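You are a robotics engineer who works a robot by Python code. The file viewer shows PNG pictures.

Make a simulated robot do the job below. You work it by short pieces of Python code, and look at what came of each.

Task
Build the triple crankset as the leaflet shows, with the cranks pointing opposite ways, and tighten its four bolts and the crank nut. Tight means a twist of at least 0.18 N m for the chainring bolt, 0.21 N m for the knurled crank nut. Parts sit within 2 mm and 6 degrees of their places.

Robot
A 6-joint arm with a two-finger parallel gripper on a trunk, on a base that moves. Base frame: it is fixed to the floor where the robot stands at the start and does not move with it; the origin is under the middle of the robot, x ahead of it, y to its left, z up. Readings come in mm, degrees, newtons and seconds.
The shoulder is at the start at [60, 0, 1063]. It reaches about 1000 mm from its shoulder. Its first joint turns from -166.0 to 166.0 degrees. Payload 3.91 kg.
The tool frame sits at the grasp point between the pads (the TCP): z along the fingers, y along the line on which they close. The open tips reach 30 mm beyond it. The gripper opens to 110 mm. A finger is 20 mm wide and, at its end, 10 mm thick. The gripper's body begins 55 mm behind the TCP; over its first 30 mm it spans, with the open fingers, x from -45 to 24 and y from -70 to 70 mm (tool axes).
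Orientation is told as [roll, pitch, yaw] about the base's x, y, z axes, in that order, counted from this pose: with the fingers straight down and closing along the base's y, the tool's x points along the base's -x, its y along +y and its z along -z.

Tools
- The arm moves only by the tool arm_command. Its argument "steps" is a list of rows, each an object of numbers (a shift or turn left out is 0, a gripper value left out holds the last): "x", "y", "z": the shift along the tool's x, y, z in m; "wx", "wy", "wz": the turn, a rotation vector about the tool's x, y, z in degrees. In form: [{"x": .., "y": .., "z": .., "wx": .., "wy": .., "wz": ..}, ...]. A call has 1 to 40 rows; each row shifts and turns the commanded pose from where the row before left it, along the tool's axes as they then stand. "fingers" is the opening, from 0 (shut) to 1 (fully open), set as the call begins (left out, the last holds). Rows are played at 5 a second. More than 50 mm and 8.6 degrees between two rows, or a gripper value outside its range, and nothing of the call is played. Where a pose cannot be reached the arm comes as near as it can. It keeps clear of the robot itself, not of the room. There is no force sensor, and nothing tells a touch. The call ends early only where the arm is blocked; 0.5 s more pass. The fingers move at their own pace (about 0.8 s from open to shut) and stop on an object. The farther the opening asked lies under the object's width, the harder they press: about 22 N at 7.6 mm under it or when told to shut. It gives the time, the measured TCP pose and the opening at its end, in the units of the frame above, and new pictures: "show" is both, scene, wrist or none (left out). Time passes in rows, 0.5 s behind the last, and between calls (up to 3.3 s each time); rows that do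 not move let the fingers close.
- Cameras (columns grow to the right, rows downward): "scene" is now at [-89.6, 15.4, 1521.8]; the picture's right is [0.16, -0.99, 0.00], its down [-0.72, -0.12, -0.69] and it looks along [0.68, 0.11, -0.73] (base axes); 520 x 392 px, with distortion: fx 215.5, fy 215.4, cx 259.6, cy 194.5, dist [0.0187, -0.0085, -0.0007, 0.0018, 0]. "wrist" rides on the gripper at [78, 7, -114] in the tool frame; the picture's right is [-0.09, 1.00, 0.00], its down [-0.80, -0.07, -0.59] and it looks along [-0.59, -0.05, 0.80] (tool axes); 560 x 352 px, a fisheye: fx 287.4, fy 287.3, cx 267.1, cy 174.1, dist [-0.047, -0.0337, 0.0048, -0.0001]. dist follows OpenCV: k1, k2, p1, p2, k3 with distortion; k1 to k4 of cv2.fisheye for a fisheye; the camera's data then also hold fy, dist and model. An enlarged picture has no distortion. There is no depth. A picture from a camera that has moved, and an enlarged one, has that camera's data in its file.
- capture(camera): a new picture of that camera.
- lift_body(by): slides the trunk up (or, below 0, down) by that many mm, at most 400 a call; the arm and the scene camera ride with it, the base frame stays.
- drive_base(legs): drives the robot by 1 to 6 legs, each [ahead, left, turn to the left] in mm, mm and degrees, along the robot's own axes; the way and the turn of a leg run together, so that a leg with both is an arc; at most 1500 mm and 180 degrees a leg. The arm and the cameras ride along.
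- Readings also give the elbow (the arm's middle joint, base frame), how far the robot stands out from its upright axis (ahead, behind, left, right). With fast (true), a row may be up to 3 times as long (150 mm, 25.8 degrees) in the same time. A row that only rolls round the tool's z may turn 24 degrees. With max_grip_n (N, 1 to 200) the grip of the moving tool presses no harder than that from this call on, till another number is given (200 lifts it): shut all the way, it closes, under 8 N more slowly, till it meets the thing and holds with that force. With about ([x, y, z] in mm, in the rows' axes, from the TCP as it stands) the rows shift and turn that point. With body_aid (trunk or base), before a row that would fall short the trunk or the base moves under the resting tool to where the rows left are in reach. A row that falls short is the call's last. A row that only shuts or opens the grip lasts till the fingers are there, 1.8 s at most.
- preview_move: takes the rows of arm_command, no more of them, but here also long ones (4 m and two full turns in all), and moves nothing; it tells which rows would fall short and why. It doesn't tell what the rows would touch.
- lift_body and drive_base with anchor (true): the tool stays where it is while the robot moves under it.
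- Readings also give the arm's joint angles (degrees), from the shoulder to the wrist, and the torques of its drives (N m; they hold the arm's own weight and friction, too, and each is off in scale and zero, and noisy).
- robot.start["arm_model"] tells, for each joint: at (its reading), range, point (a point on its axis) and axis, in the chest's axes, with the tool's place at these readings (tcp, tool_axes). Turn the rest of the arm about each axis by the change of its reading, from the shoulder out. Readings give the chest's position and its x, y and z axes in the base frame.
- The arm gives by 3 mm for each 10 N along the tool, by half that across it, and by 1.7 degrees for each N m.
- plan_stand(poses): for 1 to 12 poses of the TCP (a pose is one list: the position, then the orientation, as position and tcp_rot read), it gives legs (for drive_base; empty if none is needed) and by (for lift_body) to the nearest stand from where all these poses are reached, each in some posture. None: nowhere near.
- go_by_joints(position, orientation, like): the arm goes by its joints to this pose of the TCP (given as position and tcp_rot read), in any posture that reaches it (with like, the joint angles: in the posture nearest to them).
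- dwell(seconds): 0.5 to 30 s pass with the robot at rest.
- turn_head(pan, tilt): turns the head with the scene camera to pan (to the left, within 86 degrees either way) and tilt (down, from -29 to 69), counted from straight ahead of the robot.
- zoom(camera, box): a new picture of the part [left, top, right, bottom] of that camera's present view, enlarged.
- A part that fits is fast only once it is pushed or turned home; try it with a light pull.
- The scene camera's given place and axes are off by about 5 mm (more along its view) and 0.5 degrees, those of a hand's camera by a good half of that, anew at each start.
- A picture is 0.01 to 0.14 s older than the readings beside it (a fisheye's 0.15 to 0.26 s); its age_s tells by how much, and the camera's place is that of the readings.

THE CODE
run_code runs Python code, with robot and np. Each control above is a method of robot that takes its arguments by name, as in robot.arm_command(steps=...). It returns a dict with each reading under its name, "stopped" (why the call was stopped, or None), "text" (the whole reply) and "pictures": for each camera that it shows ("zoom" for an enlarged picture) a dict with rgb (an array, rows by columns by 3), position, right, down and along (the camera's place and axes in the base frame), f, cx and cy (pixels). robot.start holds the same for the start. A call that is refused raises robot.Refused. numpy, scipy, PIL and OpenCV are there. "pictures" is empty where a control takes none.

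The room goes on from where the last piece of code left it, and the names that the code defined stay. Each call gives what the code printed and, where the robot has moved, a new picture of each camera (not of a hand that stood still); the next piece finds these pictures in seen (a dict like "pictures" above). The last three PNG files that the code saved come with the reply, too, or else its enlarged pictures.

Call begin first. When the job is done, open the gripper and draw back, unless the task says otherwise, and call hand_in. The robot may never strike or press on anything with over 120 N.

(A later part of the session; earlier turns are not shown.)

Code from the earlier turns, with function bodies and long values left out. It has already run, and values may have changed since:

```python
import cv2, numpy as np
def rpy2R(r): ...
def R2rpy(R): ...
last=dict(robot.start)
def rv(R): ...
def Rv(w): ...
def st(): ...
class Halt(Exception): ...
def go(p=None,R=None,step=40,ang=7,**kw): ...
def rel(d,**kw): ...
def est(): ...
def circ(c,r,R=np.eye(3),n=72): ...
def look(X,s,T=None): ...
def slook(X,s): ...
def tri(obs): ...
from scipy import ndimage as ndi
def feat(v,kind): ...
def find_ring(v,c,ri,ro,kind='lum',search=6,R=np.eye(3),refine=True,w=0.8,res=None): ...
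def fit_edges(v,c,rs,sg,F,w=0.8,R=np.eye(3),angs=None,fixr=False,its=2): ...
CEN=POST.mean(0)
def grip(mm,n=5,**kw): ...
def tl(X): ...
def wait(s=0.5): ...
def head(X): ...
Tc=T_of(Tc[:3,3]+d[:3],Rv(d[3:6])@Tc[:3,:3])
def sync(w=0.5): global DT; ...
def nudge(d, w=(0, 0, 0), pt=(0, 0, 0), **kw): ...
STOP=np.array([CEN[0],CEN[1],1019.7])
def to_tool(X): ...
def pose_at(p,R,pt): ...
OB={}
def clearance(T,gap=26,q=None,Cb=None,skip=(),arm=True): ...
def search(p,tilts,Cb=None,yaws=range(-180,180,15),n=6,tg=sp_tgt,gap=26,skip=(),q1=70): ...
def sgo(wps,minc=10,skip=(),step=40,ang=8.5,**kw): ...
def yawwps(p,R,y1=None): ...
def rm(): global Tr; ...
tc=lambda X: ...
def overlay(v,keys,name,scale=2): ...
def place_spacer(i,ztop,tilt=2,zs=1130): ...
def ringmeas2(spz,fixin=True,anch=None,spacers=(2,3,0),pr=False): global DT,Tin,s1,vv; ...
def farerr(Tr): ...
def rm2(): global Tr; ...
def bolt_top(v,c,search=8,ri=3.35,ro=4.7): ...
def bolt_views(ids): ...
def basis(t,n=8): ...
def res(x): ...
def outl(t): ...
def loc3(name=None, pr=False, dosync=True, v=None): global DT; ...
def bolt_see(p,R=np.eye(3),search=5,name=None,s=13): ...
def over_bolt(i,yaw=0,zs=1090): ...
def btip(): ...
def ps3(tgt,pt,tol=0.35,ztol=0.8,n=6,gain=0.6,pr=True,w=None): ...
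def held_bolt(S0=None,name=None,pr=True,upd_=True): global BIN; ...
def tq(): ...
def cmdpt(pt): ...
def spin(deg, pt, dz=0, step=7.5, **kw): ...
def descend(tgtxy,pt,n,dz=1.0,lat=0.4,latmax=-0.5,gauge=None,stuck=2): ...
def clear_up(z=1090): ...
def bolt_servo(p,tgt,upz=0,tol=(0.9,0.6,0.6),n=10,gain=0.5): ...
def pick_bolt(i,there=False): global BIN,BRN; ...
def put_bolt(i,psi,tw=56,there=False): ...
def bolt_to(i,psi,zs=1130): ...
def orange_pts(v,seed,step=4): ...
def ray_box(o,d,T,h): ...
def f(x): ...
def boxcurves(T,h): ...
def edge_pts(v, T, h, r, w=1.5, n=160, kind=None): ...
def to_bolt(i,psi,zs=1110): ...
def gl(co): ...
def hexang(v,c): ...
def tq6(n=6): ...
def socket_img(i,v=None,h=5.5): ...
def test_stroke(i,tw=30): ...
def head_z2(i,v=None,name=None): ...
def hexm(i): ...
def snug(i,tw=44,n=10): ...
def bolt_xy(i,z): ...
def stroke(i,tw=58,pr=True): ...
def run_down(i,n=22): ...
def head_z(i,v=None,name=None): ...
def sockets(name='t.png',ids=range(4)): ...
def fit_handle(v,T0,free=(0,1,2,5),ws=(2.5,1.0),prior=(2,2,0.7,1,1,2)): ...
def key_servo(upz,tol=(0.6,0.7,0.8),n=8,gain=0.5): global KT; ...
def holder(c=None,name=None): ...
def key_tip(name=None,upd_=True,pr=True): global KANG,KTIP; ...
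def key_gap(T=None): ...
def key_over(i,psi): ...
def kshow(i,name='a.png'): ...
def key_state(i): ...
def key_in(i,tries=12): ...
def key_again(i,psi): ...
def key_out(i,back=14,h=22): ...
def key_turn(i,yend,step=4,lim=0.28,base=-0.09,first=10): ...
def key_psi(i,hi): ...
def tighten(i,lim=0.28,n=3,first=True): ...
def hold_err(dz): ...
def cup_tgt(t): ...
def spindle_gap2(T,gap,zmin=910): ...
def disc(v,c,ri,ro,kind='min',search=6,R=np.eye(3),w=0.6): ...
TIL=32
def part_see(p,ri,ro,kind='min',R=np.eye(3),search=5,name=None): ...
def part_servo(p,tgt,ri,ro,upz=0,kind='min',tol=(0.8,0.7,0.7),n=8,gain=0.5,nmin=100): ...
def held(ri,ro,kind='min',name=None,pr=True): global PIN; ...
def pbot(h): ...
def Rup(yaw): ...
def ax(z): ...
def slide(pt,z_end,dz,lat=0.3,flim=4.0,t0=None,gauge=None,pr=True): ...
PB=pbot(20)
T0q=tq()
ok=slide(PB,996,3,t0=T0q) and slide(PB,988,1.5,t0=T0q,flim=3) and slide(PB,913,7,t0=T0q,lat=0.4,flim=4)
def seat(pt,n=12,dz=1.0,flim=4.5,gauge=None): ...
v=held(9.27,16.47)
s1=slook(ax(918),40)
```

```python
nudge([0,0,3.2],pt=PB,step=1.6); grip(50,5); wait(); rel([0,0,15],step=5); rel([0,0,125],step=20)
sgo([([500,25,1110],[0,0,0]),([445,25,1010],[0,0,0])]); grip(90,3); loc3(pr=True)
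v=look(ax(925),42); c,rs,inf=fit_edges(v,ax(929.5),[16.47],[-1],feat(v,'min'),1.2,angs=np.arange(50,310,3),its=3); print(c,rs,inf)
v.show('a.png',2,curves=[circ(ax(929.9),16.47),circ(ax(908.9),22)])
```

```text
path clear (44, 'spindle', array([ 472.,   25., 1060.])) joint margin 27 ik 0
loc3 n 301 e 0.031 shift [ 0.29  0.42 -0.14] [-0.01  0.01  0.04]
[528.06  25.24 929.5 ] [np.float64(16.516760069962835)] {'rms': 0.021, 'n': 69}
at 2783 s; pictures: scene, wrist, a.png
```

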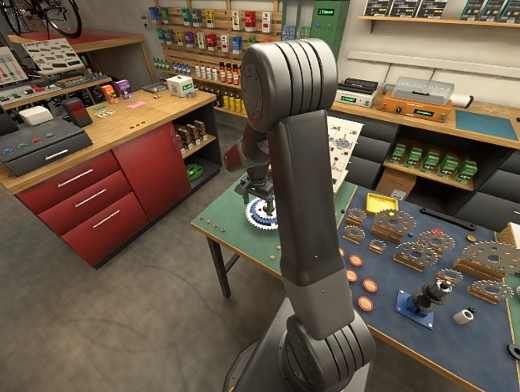

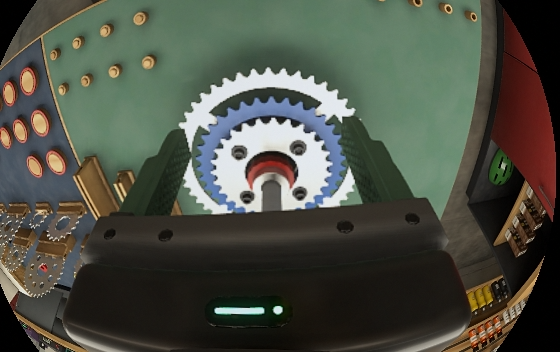

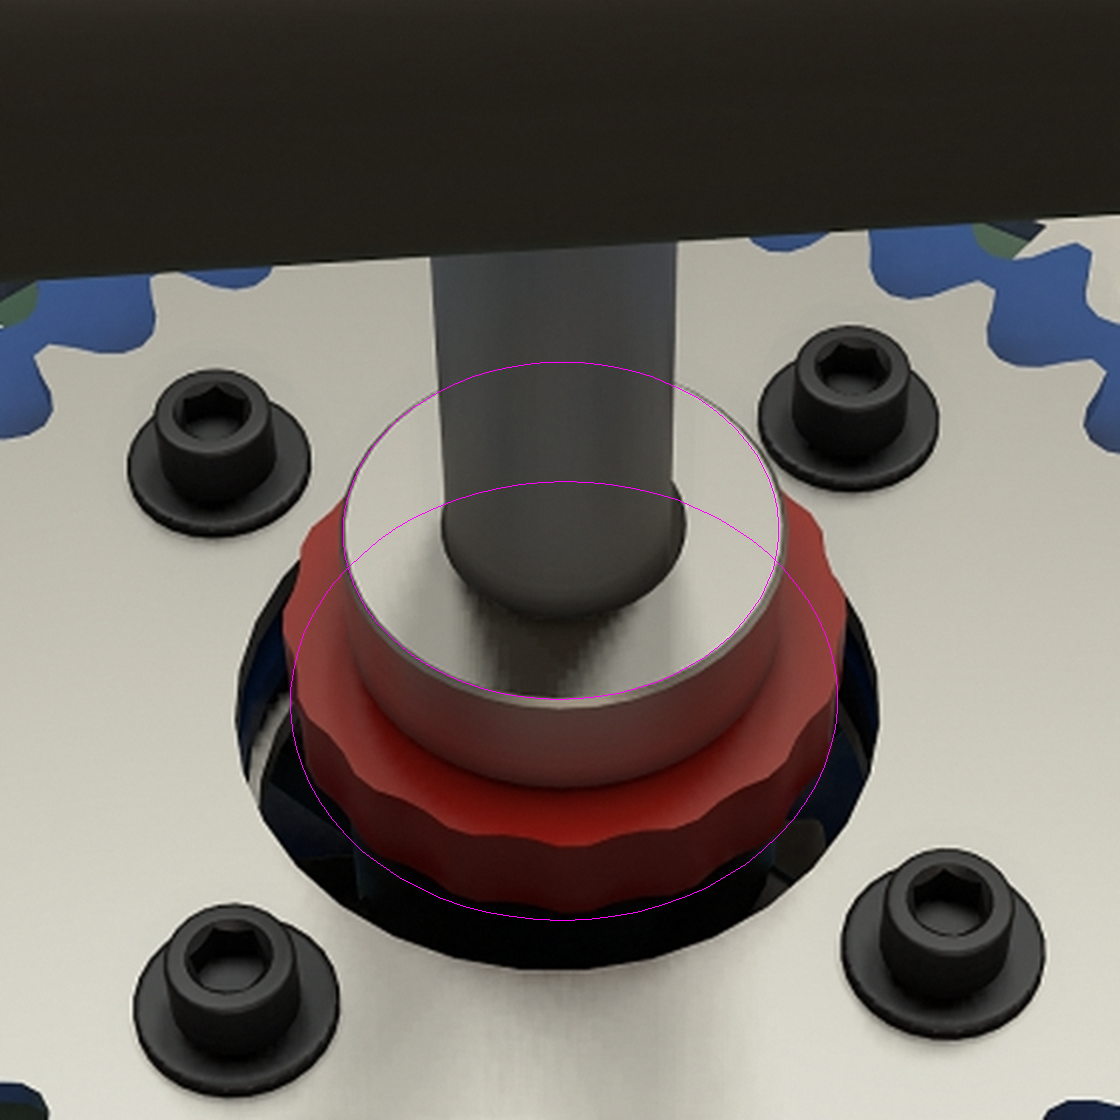

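```python
del OB['cup1']
SL=np.array([486,-664,897.]); grip(60,2)
sgo([([445,25,1140],None),([470,-340,1150],[0,0,-40]),([486,-670,1140],[0,0,-80]),([486,-664,1000],None)],skip=('sleeve',)); head([480,-650,880]); sync()
sla=look(SL-[0,0,15],36); sla.show('a.png',1.5)
sgo([([486,-680,975],[0,32,-80])],skip=('sleeve',)); sync(); st()
slb=look(SL-[0,0,15],30); slb.show('b.png',1.5)
s1=slook(SL-[0,0,20],40); s1.show('c.png',1.5)
```

```text
path clear (67, 'hub', array([ 486., -664., 1000.])) joint margin 45 ik 0
path clear (79, 'hub', array([ 486., -669.,  992.])) joint margin 31 ik 0
t2795 cmd [ 486. -680.  975.] [  0.  32. -80.] | meas-cmd [0.29 0.7  2.4 ] [-0.07 -0.18 -0.01] gap 60.0 J [45.6, 53.6, 0.0, 69.3, 17.6, 84.4, 28.6]
at 2795 s; pictures: scene, wrist, a.png, b.png, c.png
```

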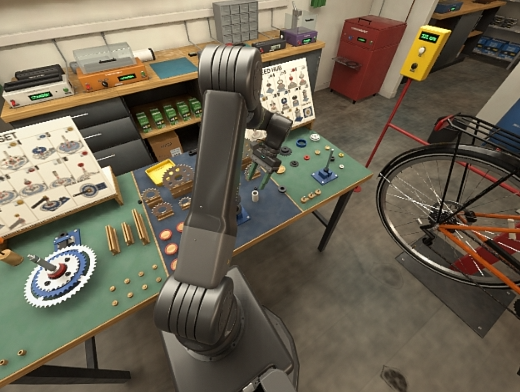

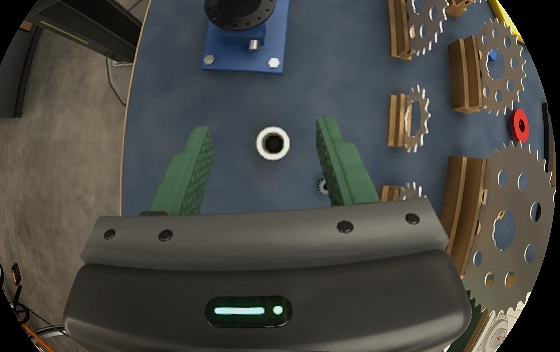

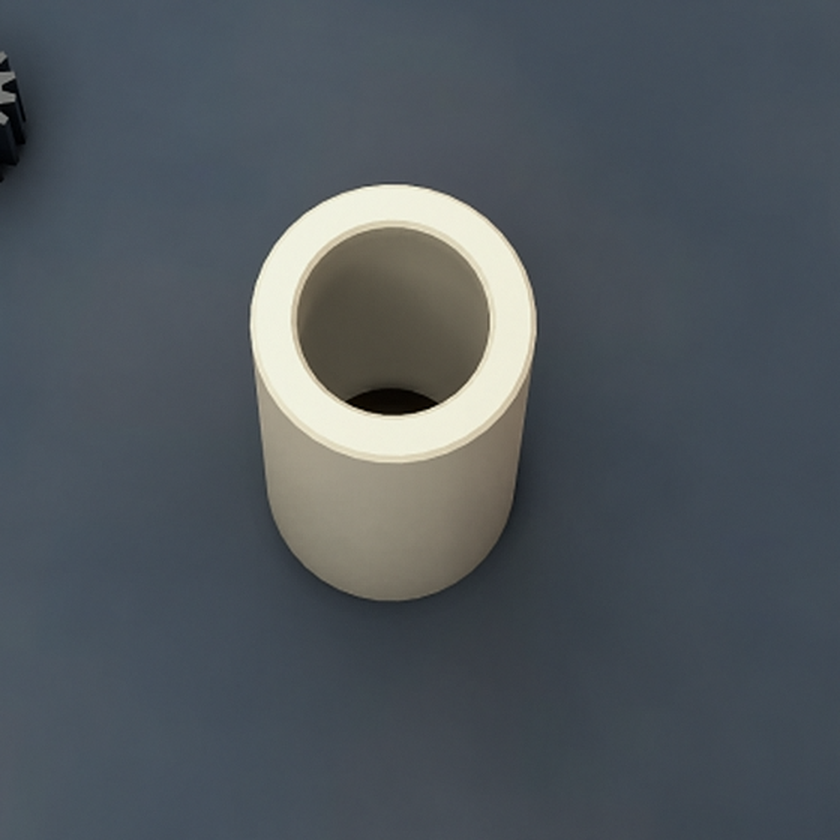

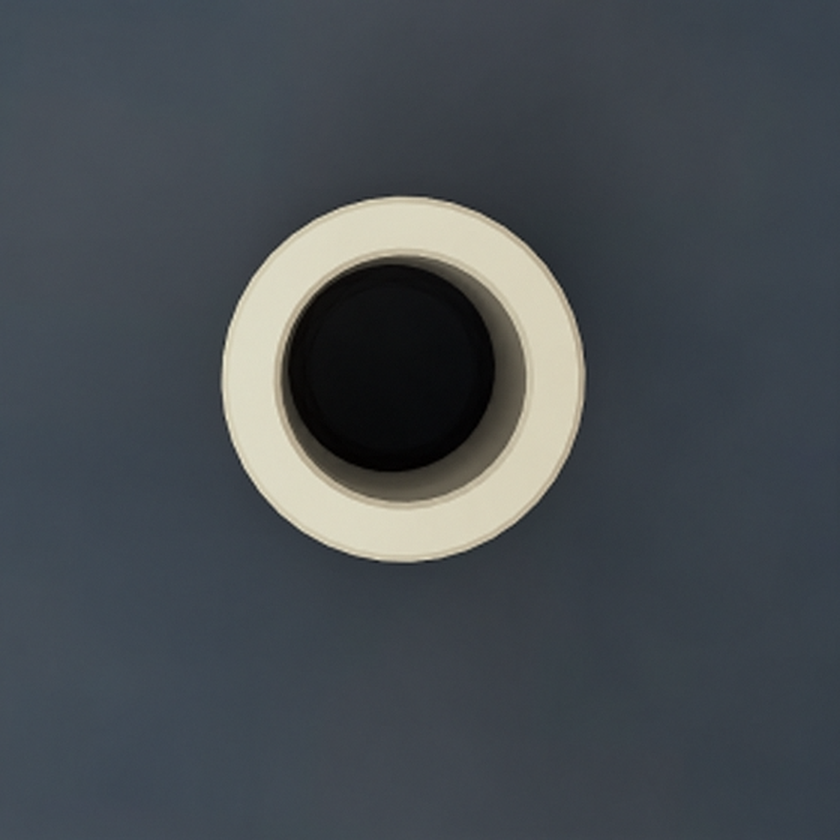

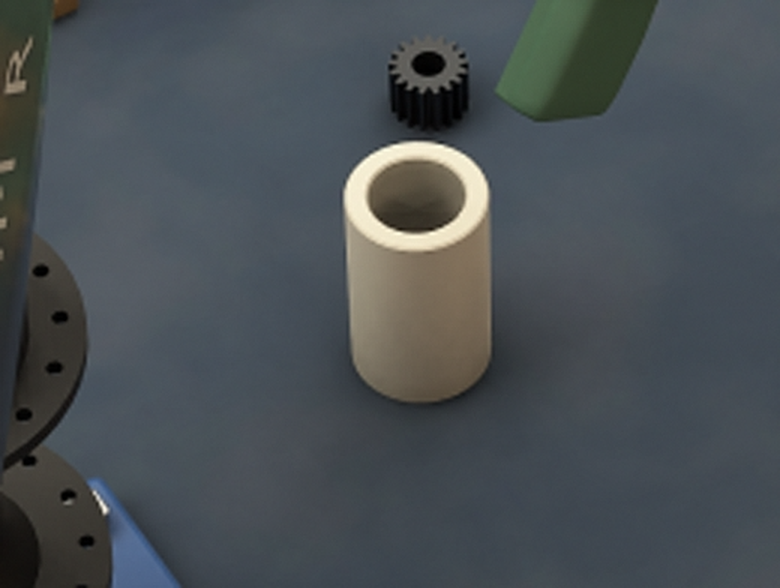

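```python
obs=[]
for v in (sla,slb):
    c,rs,inf=disc(v,SL,8.85,13,search=8); print(c,rs,inf); obs.append((v,v.proj(c)))
X_,e=tri(obs); print(X_,e)
# length from the bottom circle on the table in the oblique view
for zt in (892,894,896,898):
    c,rs,inf=disc(sla,[X_[0],X_[1],zt],8.85,13,search=4); o=sla.T[:2,3]-c[:2]; a0=np.degrees(np.arctan2(o[1],o[0]))
    cb,rb,inf2=fit_edges(sla,[c[0],c[1],850],[rs[0]],[-1],feat(sla,'min'),1.5,angs=a0+np.arange(-70,71,3),fixr=True,its=3); print(zt,c,rs,cb-c,inf2)
```

```text
[ 488.34 -664.9   897.  ] [12.78  8.63] {'rms': 0.012, 'n': 180}
[ 487.85 -666.4   897.  ] [12.73  8.6 ] {'rms': 0.011, 'n': 180}
[ 488.1  -666.3   893.43] [0.34 0.34]
892 [ 488.48 -666.8   892.  ] [13.06  8.82] [  0.02   0.29 -42.  ] {'rms': 0.019, 'n': 47}
894 [ 488.42 -666.04  894.  ] [12.95  8.75] [  0.07  -0.33 -44.  ] {'rms': 0.012, 'n': 47}
896 [ 488.36 -665.28  896.  ] [12.83  8.67] [  0.11  -0.95 -46.  ] {'rms': 0.027, 'n': 47}
898 [ 488.31 -664.52  898.  ] [12.72  8.59] [  0.16  -1.58 -48.  ] {'rms': 0.043, 'n': 47}
at 2795 s; pictures: none, as the robot has not moved
```

```python
SL=np.array([488.2,-666.4,893.]); ST=np.array([-8,0,30.])+rpy2R([0,TIL,0]).T@np.array([0,0,22.]); print(ST)
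print(clearance(pose_at(SL,rpy2R([0,TIL,-80]),ST),42,skip=('sleeve',)))
grip(42,3)
part_servo(SL,ST,8.78,13,upz=30,tol=(1.5,1.5,2),n=3); p,dt=part_servo(SL,ST,8.78,13,tol=(0.8,0.6,1.0))
assert abs(dt[1])<1
sync(); PRN=est()[:3,:3].T.copy(); YAW0=-80
grip(0,6); wait(); sync(); st(); PIN=ST.copy(); held(8.78,13)
assert 23.5<last['finger_gap']<27
rel([0,0,8],step=3); rel([0,0,50],step=12); sync(); v=held(8.78,13)
R=est()[:3,:3]@PRN; c=tl(PIN)
v.show('a.png',1.5,curves=[circ(c,13,R),circ(c-R[:,2]*43,8.78,R)])
```

```text
[ 3.66  0.   11.34]
([('gears', 31), ('hub', 54), ('spr4', 56)], array([45., 61., 70., 18., 77., 27.]), np.float64(0.0), 38)
  part [ 488.11 -665.88  893.  ] z by size 893.6 [13.04  8.81] err [-0.02 -0.38  0.38] 2
  part [ 488.12 -667.23  893.  ] z by size 892.5 [12.95  8.76] err [-0.38 -0.07 -0.17] 2
t2806 cmd [ 490.4  -675.58  899.27] [  0.  32. -80.] | meas-cmd [ 0.17 -0.57  1.13] [0.18 0.12 0.05] gap 24.9 J [45.1, 61.2, 0.0, 69.2, 18.1, 77.4, 26.7]
held [ 4.47 -0.05 11.85] [ 4.08 -0.09 12.5 ] [12.91  8.76] {'rms': 0.031, 'n': 103}
held [ 4.28 -0.   12.62] [ 4.44  0.02 12.36] [12.78  9.05] {'rms': 0.054, 'n': 127}
at 2809 s; pictures: scene, wrist, a.png
```

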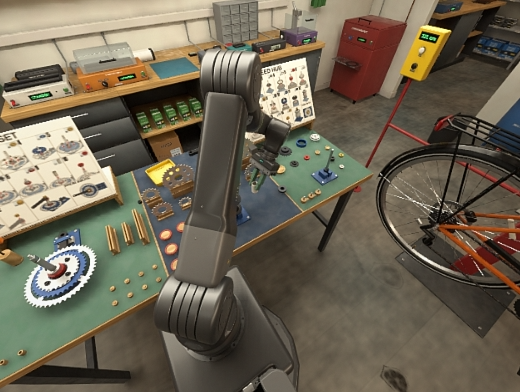

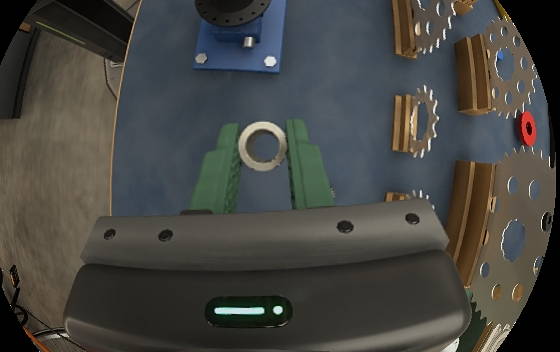

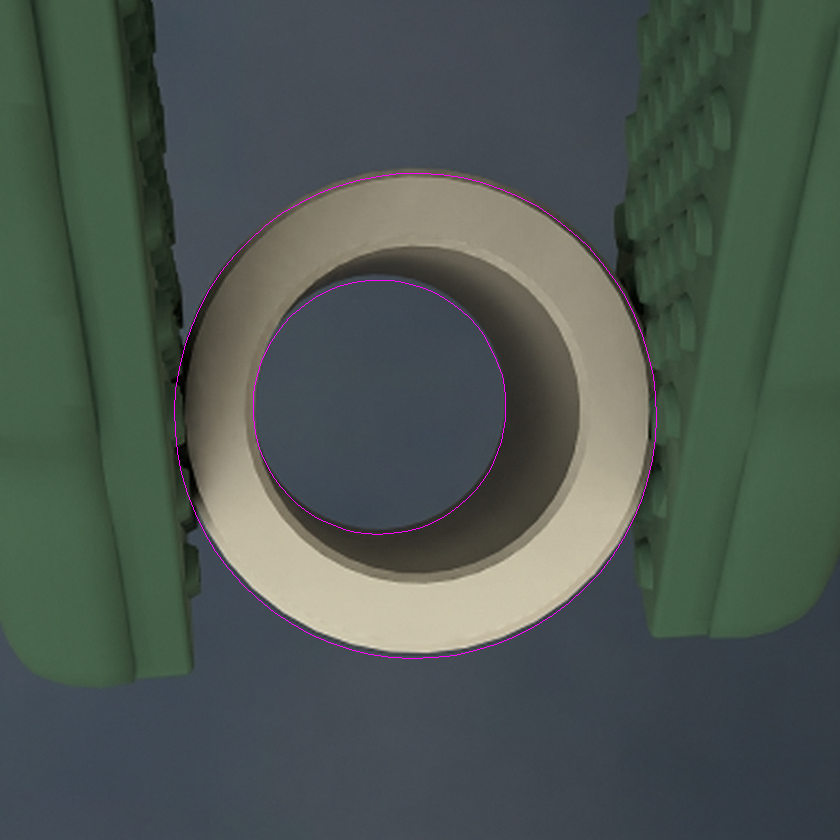

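```python
PIN=np.array([4.12,-0.08,12.45]); del OB['sleeve']
OB['spindle']=np.vstack([OB['spindle'],circ(ax(930),17,n=12),circ(ax(919),22,n=12)])
PB=pbot(43); R=Rup(0); q=ax(1050)-R@PB
sgo([([490,-676,1150],None),([480,-340,1170],Rup(-40)),([q[0],q[1],1160],R),(q,R)]); head(CEN+[0,0,50]); sync()
v=loc3(pr=True); print(tl(PB)-CEN,rv(est()[:3,:3]@PRN@Rv([0,0,-80])))
ps3(ax(1026),PB,tol=1.2,ztol=2,n=3); ps3(ax(1011),PB,tol=0.45,ztol=1,n=8,gain=0.4); T0q=tq()
v=look(tl(PIN),22); v.show('b.png',1.5,curves=[circ(STOP,3),circ(tl(PB),8.78),circ(tl(PIN),13)])
```

```text
path clear (51, 'spindle', array([ 538.,   26., 1101.])) joint margin 8 ik 0
loc3 n 186 e 0.024 shift [-0.2  -0.3  -0.17] [-0.02  0.09 -0.05]
[ -2.01  -0.44 144.51] [-0.18  0.1  -0.14]
  n 186 e0.03 err [  2.01   0.41 -26.19]
  n 199 e0.02 err [-1.75  0.26  0.17]
  n 198 e0.03 err [ 0.24 -0.8   0.06]
  n 199 e0.03 err [  0.22  -0.83 -14.94]
  n 211 e0.03 err [-0.31  0.09 -0.39]
at 2823 s; pictures: scene, wrist, b.png
```

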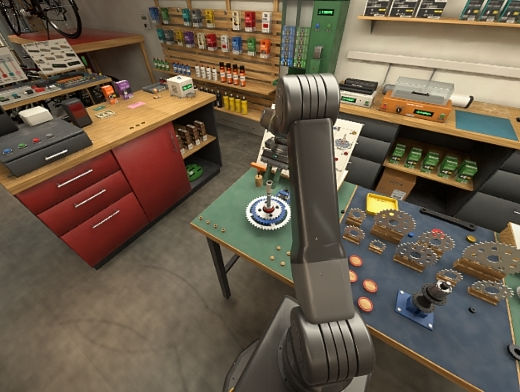

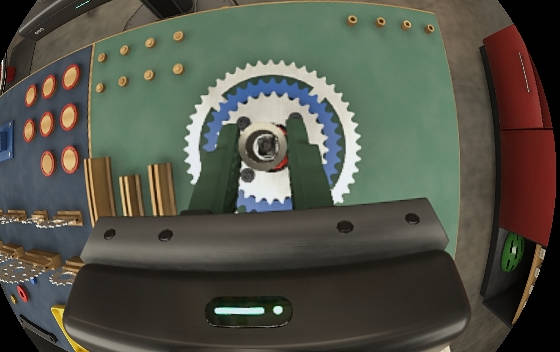

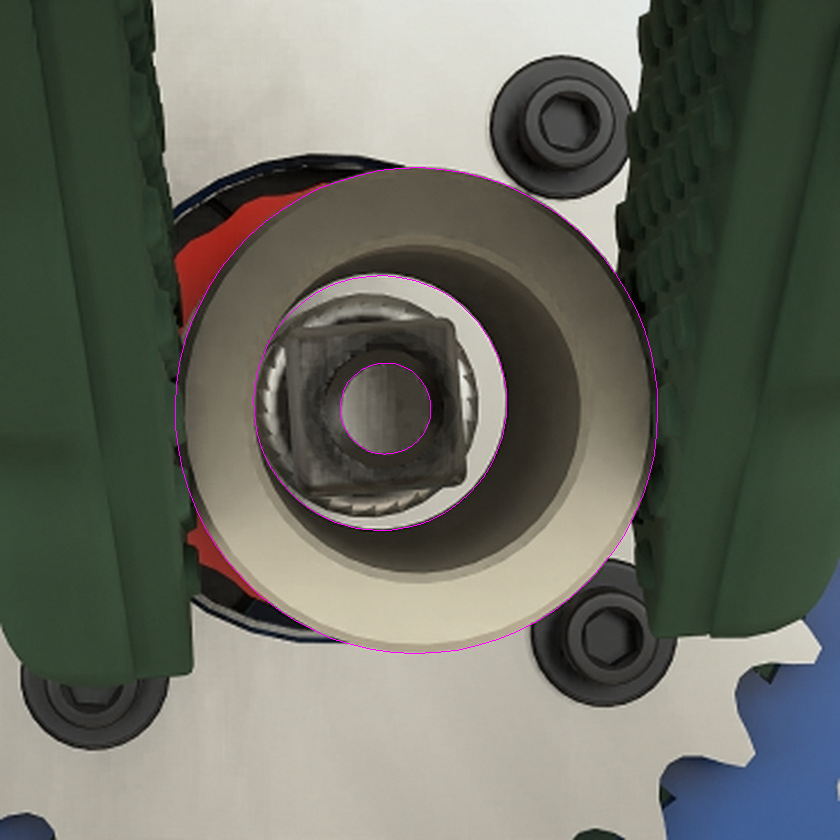

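```python
ok=slide(PB,1003,1.5,t0=T0q,flim=3) and slide(PB,996,3,t0=T0q) and slide(PB,988,1.5,t0=T0q,flim=3) and slide(PB,933,7,t0=T0q,lat=0.4,flim=4); print(ok, spindle_gap2(est(),26))
if ok: print(seat(PB,flim=3.5))
v=look(tl(PIN),30); v.show('b.png',1.5,curves=[circ(tl(PIN),13)])
s1=slook(ax(950),60); s1.show('a.png',1.5)
```

```text
[   0.47    0.6  1010.28] n 214 dtq [ 0.02 -0.31  0.1   0.    0.  ]
   [   0.53    0.32 1007.54] n 214 dtq [-0.1  -0.16  0.02  0.    0.  ]
   [   0.44   -0.56 1006.9 ] n 213 dtq [-0.06 -0.12  0.02  0.    0.01]
   [  -0.1    -0.   1005.16] n 215 dtq [-0.03 -0.19  0.04  0.01  0.02]
   [   0.32    0.33 1003.54] n 217 dtq [ 0.01 -0.3   0.13  0.03  0.  ]
   [  -0.04    0.09 1002.51] n 220 dtq [ 0.02  0.15  0.09 -0.01  0.01]
   [  0.07  -0.28 999.06] n 222 dtq [ 0.37 -0.23  0.1  -0.17  0.01]
   [ -0.18  -0.44 996.91] n 219 dtq [ 0.68 -0.26  0.46 -0.31  0.06]
   [ -0.55  -0.32 994.66] n 221 dtq [-0.04 -0.11  0.29  0.01 -0.01]
   [ -0.33   0.34 993.84] n 227 dtq [ 0.   -0.47  0.28  0.    0.01]
   [  0.23  -0.09 991.75] n 227 dtq [ 0.   -0.16  0.35 -0.1  -0.07]
   [  0.21  -0.11 991.78] n 227 dtq [ 0.08 -0.15  0.24 -0.08 -0.05]
   [  0.18  -0.02 989.25] n 230 dtq [ 0.31 -0.77  0.43 -0.16  0.03]
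   [  0.12   0.12 987.85] n 232 dtq [-0.01 -0.68  0.14  0.01 -0.11]
   [ -0.27   0.29 981.21] n 234 dtq [-0.06 -0.66  0.31  0.01  0.03]
   [  0.25   0.25 974.76] n 234 dtq [-0.18 -0.61 -0.07  0.1  -0.4 ]
   [  0.06   0.29 966.31] n 240 dtq [-0.4  -1.06  0.27  0.14 -0.17]
   [ -0.55  -0.15 960.63] n 235 dtq [-0.28 -1.02  1.2   0.08  0.3 ]
   [ -0.48  -0.19 954.71] n 232 dtq [ 0.76 -0.07  2.12 -0.36  0.54]
   [  0.21  -0.09 946.83] n 234 dtq [-0.15 -1.01  0.65  0.02  0.01]
   [ -0.4   -0.2  939.68] n 225 dtq [ 0.66 -0.54  2.05 -0.32  0.5 ]
   [  0.1    0.01 932.56] n 225 dtq [-0.01 -1.14  0.73  0.04  0.01]
True (np.float64(4.2), 3, np.float64(983.5))
   [ -0.54   0.08 931.68] dtq [-0.12 -0.02  0.09  0.07  0.05]
   [ -0.3    0.24 930.73] dtq [-0.58  0.09 -0.02  0.24 -0.04]
   [ -0.25   0.33 930.26] dtq [-0.67  1.13 -0.31  0.26 -0.38]
   [ -0.23   0.4  930.36] dtq [-0.58  1.58 -0.53  0.27 -0.75]
   [ -0.23   0.39 930.32] dtq [-0.64  3.86  1.35  0.19 -0.92]
True
at 2856 s; pictures: scene, wrist, b.png, a.png
```

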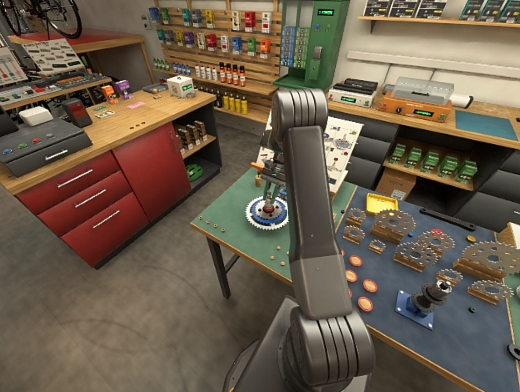

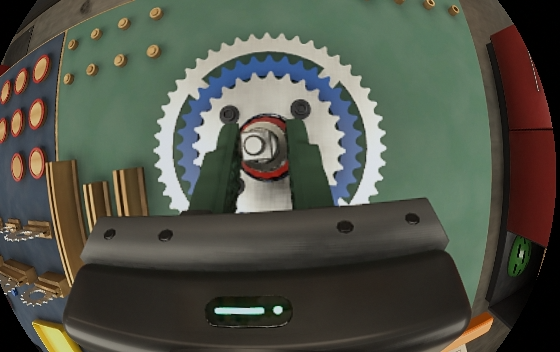

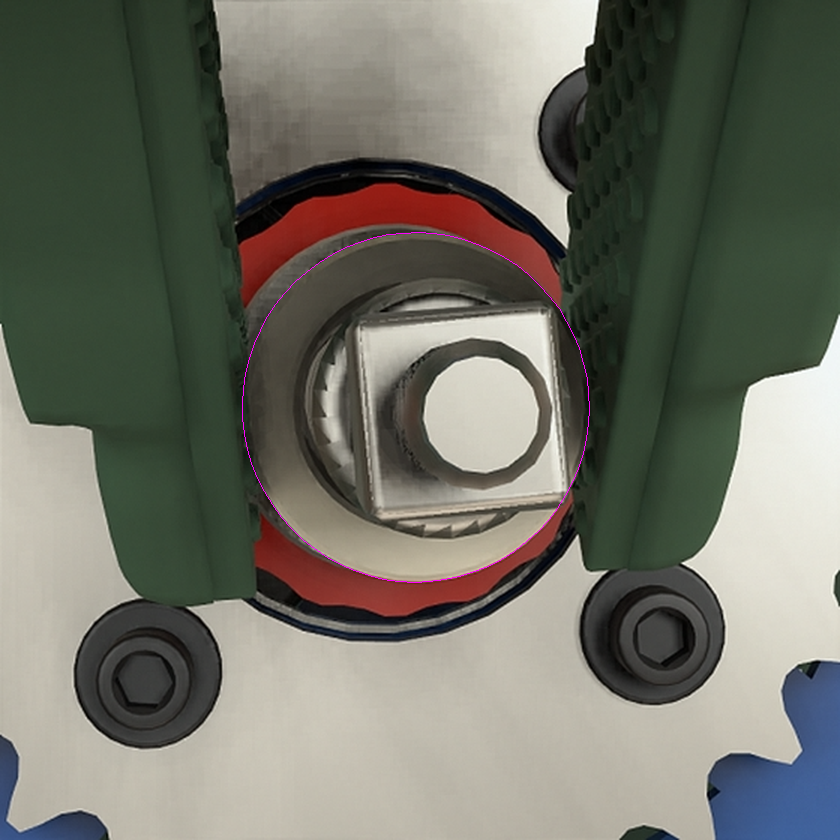

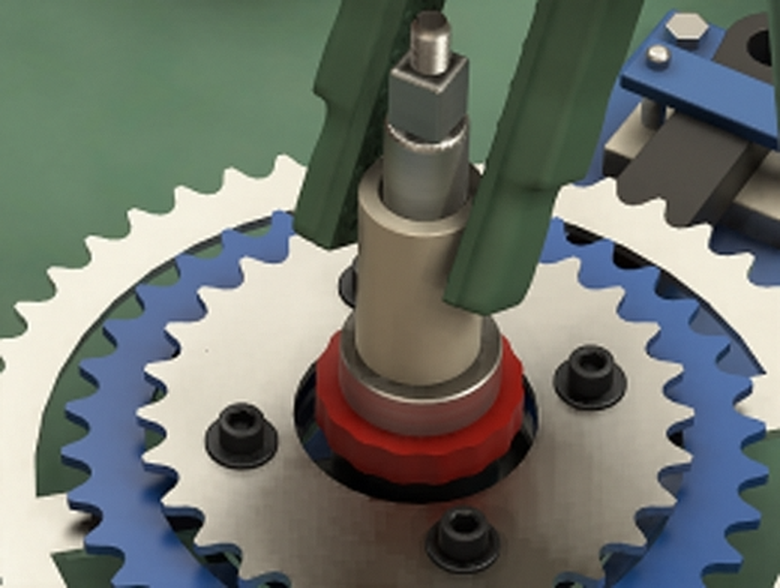

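```python
nudge([0,0,2.4],pt=PB,step=1.2); grip(44,5); wait(); rel([0,0,15],step=5); rel([0,0,100],step=20)
sgo([([520,25,1150],[0,0,0])]); head([800,-600,870]); st()
for k in OB:
    if k.startswith('spr'): print(k,OB[k].min(0),OB[k].max(0))
print(OB['leafR'].min(0),OB['leafR'].max(0))
def tg2(t): return np.array([-3*np.sign(t),0,30.])+rpy2R([0,t,0]).T@np.array([0,0,12.0])
search([805.1,-594.1,870],[0,15,-15,30],tg=tg2,gap=60,skip=('cup2',),q1=20,n=14,yaws=range(-150,150,15))
s1=slook([850,-620,870],150); s1.show('a.png',2)
```

```text
path clear (63, 'spindle', array([ 532.,   25., 1113.])) joint margin 25 ik 0
t2864 cmd [ 520.   25. 1150.] [-0.  0.  0.] | meas-cmd [-0.7   0.86  2.6 ] [-0.1 -0.1  0.1] gap 44.0 J [-49.8, 31.2, 0.0, 74.8, 0.0, 73.9, 50.0]
spr0 [ 597. -350.  850.] [ 623. -270.  932.]
spr1 [ 597. -431.  850.] [ 623.   -375.    908.93]
spr2 [ 597. -575.  850.] [ 623.   -455.    973.97]
spr3 [ 597. -663.  850.] [ 623. -599.  920.]
spr4 [ 597. -779.  850.] [ 623.   -687.04  946.99]
spr5 [ 678. -329.  850.] [ 704.   -257.    949.95]
spr6 [ 678. -488.  850.] [ 704.   -352.   1013.97]
spr7 [ 678. -616.  850.] [ 704.   -512.    981.96]
spr8 [ 678. -793.  850.] [ 704.   -641.   1031.97]
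[  755. -1230.   850.] [ 975. -805. 1200.]
   (15, -30, [('spr7', 56), ('gears', 56), ('crank', 60)], array([18., 85., 14.,  3., 95., 12.]))
   (0, 135, [('crank', 55), ('spr7', 59), ('gears', 61)], array([  17.,   74.,   38.,    0.,   67., -152.]))
   (15, -45, [('crank', 53), ('gears', 60), ('spr7', 64)], array([19., 84., 16.,  7., 93., 26.]))
   (15, -15, [('spr7', 53), ('gears', 57), ('nut', 65)], array([17., 85., 14., -0., 95., -1.]))
   (-15, 135, [('crank', 53), ('gears', 60), ('spr7', 64)], array([  19.,   84.,   16.,    7.,   93., -154.]))
   (15, 0, [('spr7', 51), ('gears', 54), ('nut', 60)], array([ 16.,  85.,  17.,  -4.,  93., -15.]))
   (0, -150, [('gears', 50), ('nut', 61), ('crank', 63)], array([ 17.,  74.,  38.,   0.,  67., 133.]))
   (0, -120, [('crank', 50), ('gears', 51), ('spr7', 55)], array([ 17.,  74.,  38.,   0.,  67., 103.]))
   (0, -60, [('crank', 50), ('spr7', 55), ('spr6', 58)], array([17., 74., 38.,  0., 67., 43.]))
   (0, 120, [('crank', 50), ('spr7', 55), ('spr8', 68)], array([  17.,   74.,   38.,    0.,   67., -137.]))
   (15, 15, [('spr7', 50), ('gears', 51), ('spr8', 57)], array([ 15.,  83.,  21.,  -7.,  89., -28.]))
   (15, 30, [('gears', 50), ('spr8', 56), ('spr7', 57)], array([ 14.,  81.,  26., -10.,  84., -41.]))
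   (-15, -150, [('gears', 50), ('crank', 60), ('nut', 62)], array([ 14.,  81.,  26., -10.,  84., 139.]))
   (0, -135, [('gears', 49), ('crank', 55), ('spr7', 59)], array([ 17.,  74.,  38.,   0.,  67., 118.]))
at 2864 s; pictures: scene, wrist, a.png
```

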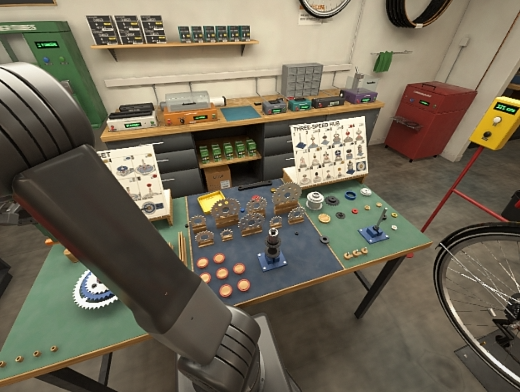

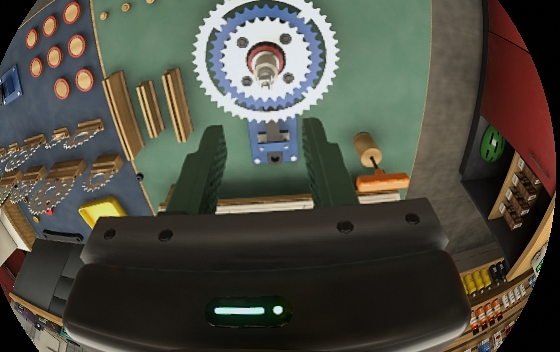

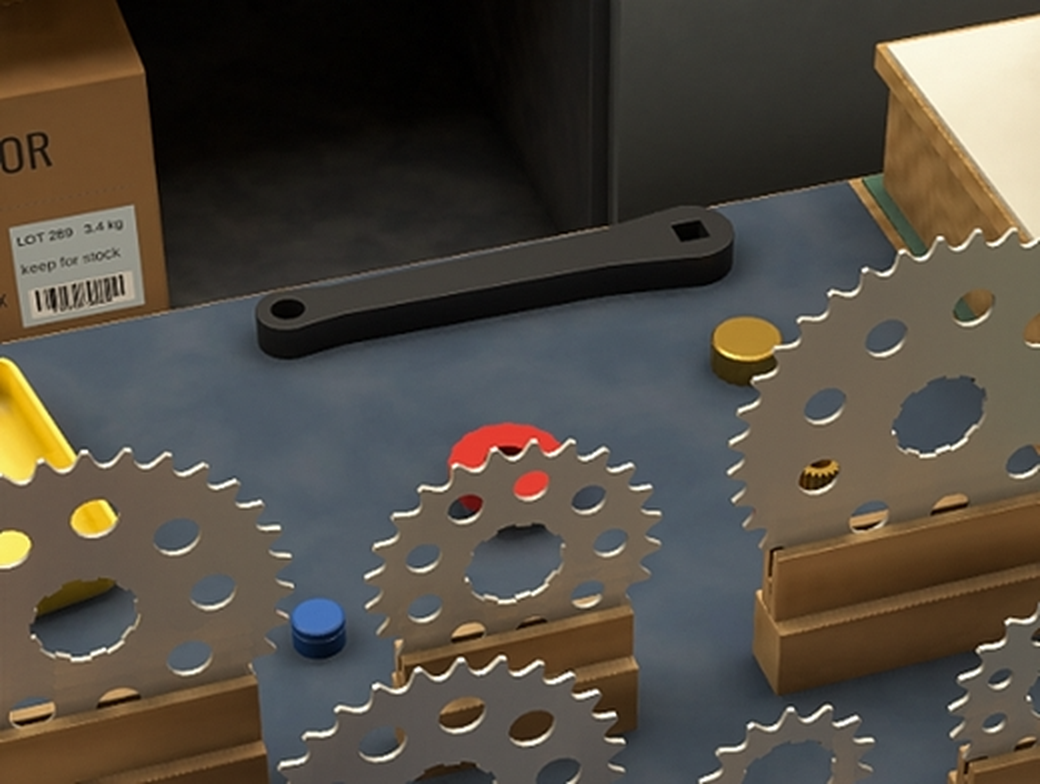

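```python
C2=np.array([805.1,-594.1,870.]); grip(62,2)
sgo([([560,-330,1150],[0,0,-35]),([790,-590,1120],[0,0,-75]),([805,-594,1060],None),([805,-594,960],None)],skip=('cup2',)); sync(); st()
v=look(C2,40); v.show('a.png',1.5)
c,rs,inf=fit_edges(v,find_ring(v,C2,9,21,'RG',search=8,refine=False)[0],[9.0],[1],feat(v,'R'),1.0,its=3); print(c,rs,inf)
vn1=look([854.7,-706.6,862],25); vn1.show('b.png',1.5)
```

```text
path clear (65, 'spr7', array([ 805., -594.,  960.])) joint margin 26 ik 0
t2871 cmd [ 805. -594.  960.] [ -0.   0. -75.] | meas-cmd [-0.13  2.43  5.3 ] [-0.  -0.  -0.1] gap 62.0 J [16.7, 67.6, 0.0, 38.9, 0.1, 73.3, 58.6]
[ 805.27 -594.59  870.  ] [np.float64(8.7057918331427)] {'rms': 0.016, 'n': 90}
at 2871 s; pictures: scene, wrist, a.png, b.png
```

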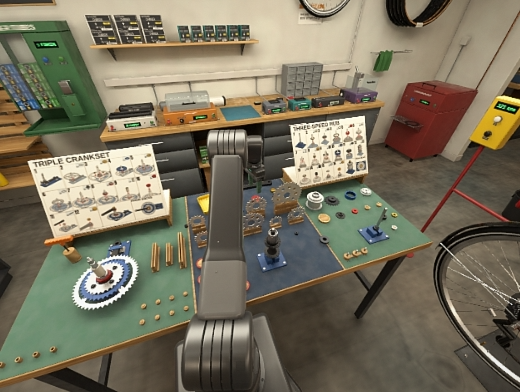

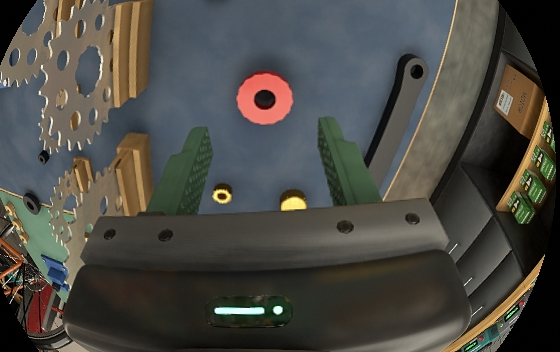

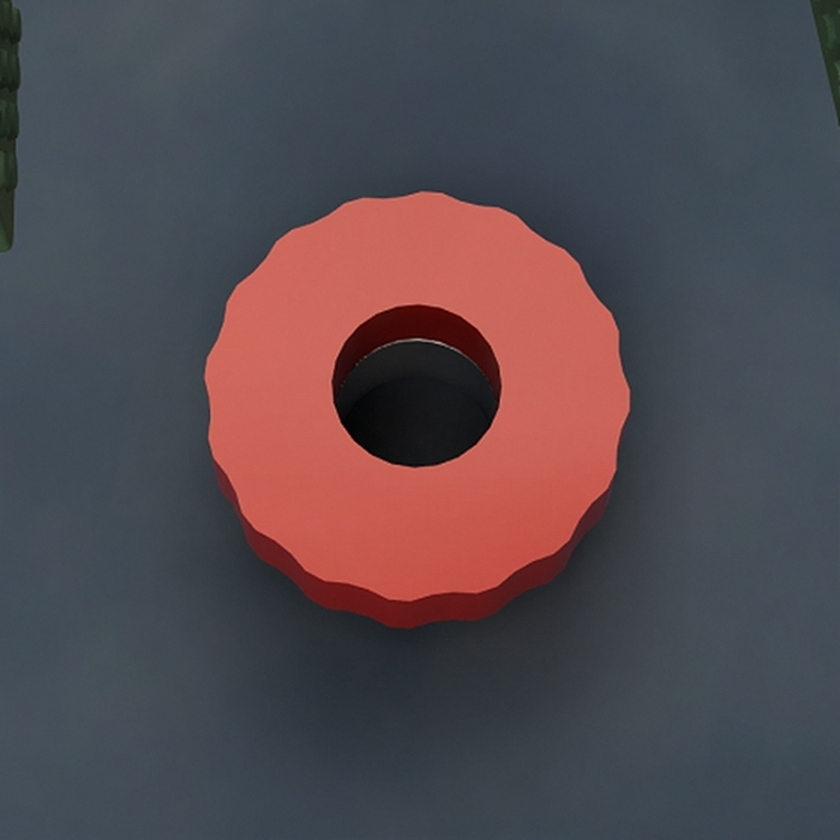

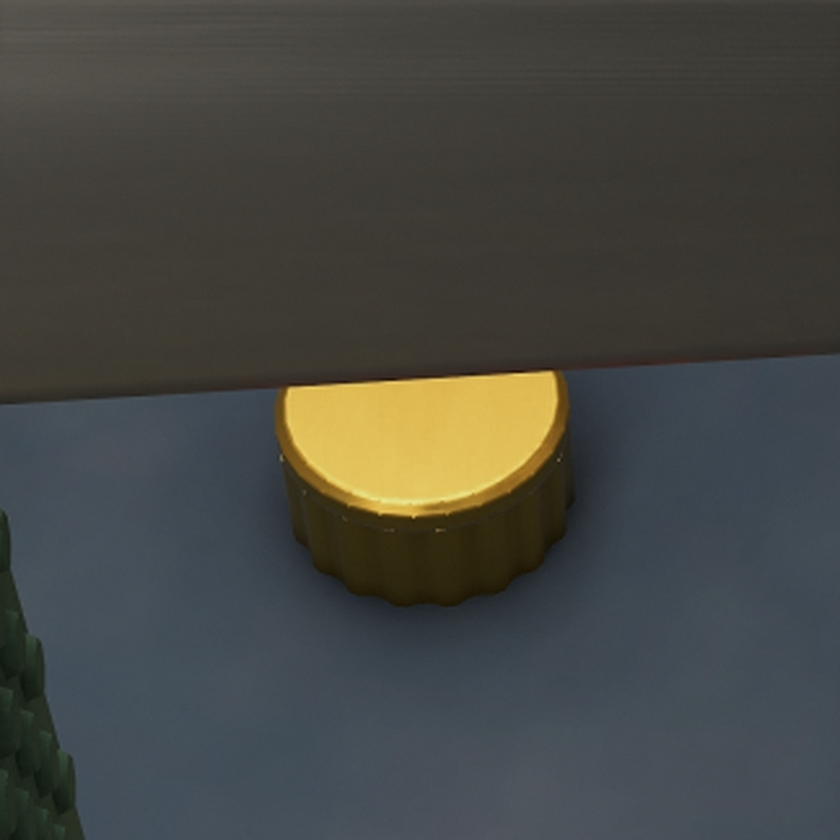

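```python
def cup_see(p,R=np.eye(3),search=5,name=None):
    v=look(p,34);F=ndi.gaussian_filter(feat(v,'R'),0.6)
    c=find_ring(v,p,9,21,'RG',search=search,R=R,refine=False)[0]
    c,rs,inf=fit_edges(v,c,[8.73],[1],F,0.8,R,its=3);o=v.T[:3,3];c2=o+(c-o)*8.73/rs[0]
    if name: v.show(name,1.5,curves=[circ(c,rs[0],R),circ(c,22,R)])
    return c,c2,rs[0],inf,v
c,c2,r,inf,v=cup_see(C2); a=np.radians(np.arange(0,360,1.)); ring_=np.ravel(v.sample(c+np.c_[21.6*np.cos(a),21.6*np.sin(a),0*a],feat(v,'R')))
z=((ring_-ring_.mean())*np.exp(16j*a)).mean(); ph=np.degrees(np.angle(z))/16; print('lobe phase',ph,abs(z))
yaw=ph+11.25-90; yaw=yaw+22.5*np.round((-78-yaw)/22.5); print(yaw)
C2T=np.array([0,0,18.]); go(R=[0,0,yaw])
def gen_servo(see,p,tgt,upz=0,tol=(0.8,0.7,0.8),n=8,gain=0.5,nmin=60):
    for i in range(n+1):
        sync();c,c2,r,inf,v=see(p)
        if inf['n']<nmin or abs(c2[2]-p[2])>5: raise Halt('part not seen %s %s %s'%(inf,c2,r))
        p=c;d=c+[0,0,upz]-tl(tgt);dt=Rv([0,0,-R2rpy(Tc[:3,:3])[2]])@d
        if (np.abs(dt)<tol).all() or i==n: print('  part',c,'z by size %.1f'%c2[2],r,'err',dt,i);return p,dt
        nudge(d*(gain if np.linalg.norm(d)<2.5 else 0.9),step=7)
gen_servo(cup_see,C2,C2T,upz=22,tol=(1.5,1.5,2),n=3); p,dt=gen_servo(cup_see,C2,C2T)
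assert abs(dt[1])<1.2
sync(); PRN=est()[:3,:3].T.copy(); YAW0=yaw
grip(0,6); wait(); sync(); st()
assert 41<last['finger_gap']<45
rel([0,0,8],step=3); rel([0,0,40],step=12); sync()
c,c2,r,inf,v=cup_see(tl(C2T),est()[:3,:3]@PRN,name='a.png'); print(to_tool(c),to_tool(c2),r,inf)
```

```text
lobe phase 5.494856440377933 41.41193195601007
-73.25514355962207
  part [ 805.13 -594.17  870.  ] z by size 870.0 8.728847606637531 err [-0.06  0.85 -1.21] 2
  part [ 804.14 -594.9   870.  ] z by size 869.0 8.66751346559062 err [-0.62 -0.27  0.02] 2
t2882 cmd [ 806.81 -593.44  886.44] [ -0.     0.   -73.26] | meas-cmd [-2.   -1.82  1.96] [ 0.25 -0.13  0.05] gap 42.8 J [17.0, 73.8, 0.0, 38.8, 0.2, 67.1, 56.4]
[ 1.32 -0.04 18.  ] [ 0.85 -0.09 18.79] 8.678924895052498 {'rms': 0.017, 'n': 90}
at 2885 s; pictures: scene, wrist, a.png
```

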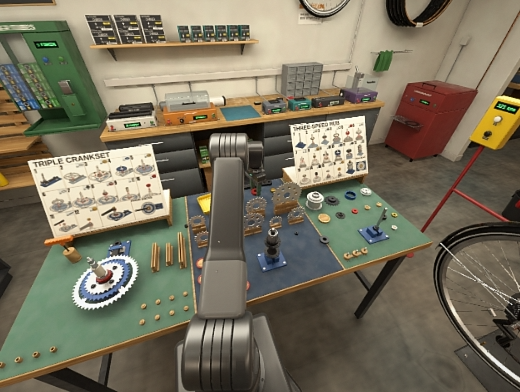

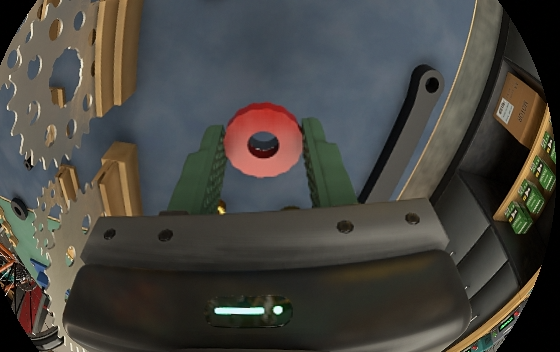

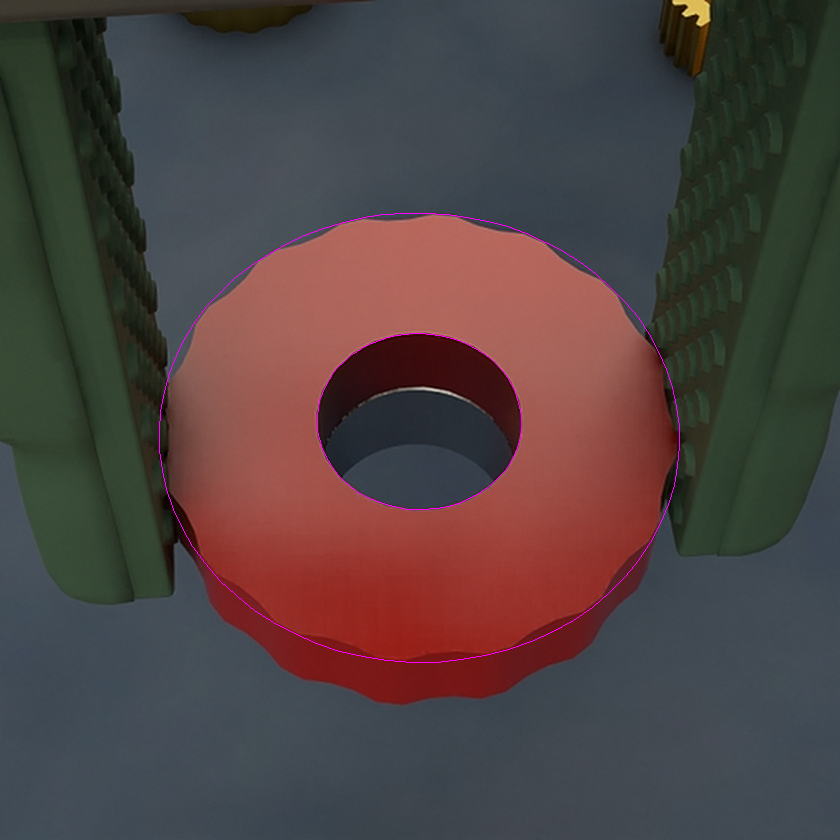

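```python
PIN=np.array([1.05,-0.07,18.45]); del OB['cup2']
PB=pbot(20); R=Rup(0); q=ax(1050)-R@PB
sgo([([805,-594,1120],None),([560,-330,1150],Rup(-35)),([q[0],q[1],1140],R),(q,R)]); head(CEN+[0,0,50]); sync()
v=loc3(pr=True,name='a.png'); print(tl(PB)-CEN,rv(est()[:3,:3]@PRN@Rv([0,0,YAW0])))
ps3(ax(1026),PB,tol=1.2,ztol=2,n=3); ps3(ax(1011.5),PB,tol=0.45,ztol=1,n=8,gain=0.4); T0q=tq()
v=look(tl(PIN),26); v.show('b.png',1.5,curves=[circ(STOP,3),circ(tl(PB),8.75),circ(tl(PIN),8.73)])
s1=slook(ax(1005),40); s1.show('c.png',1.5)
```

```text
path clear (41, 'spindle', array([ 529.,   26., 1088.])) joint margin 24 ik 0
loc3 n 308 e 0.030 shift [-0.03 -0.18 -0.07] [-0.04  0.11  0.01]
[ -3.26  -0.94 146.48] [-0.07  0.24  0.1 ]
  n 308 e0.03 err [  3.28   1.   -28.17]
  n 300 e0.03 err [-2.36  1.1   0.38]
  n 297 e0.03 err [-0.57 -0.63  0.42]
  n 296 e0.03 err [ -0.55  -0.63 -14.11]
  n 294 e0.03 err [ 0.64 -1.6   0.55]
  n 290 e0.02 err [-0.09  0.56 -0.08]
  n 292 e0.03 err [-0.01  0.02 -1.  ]
at 2901 s; pictures: scene, wrist, a.png, b.png, c.png
```

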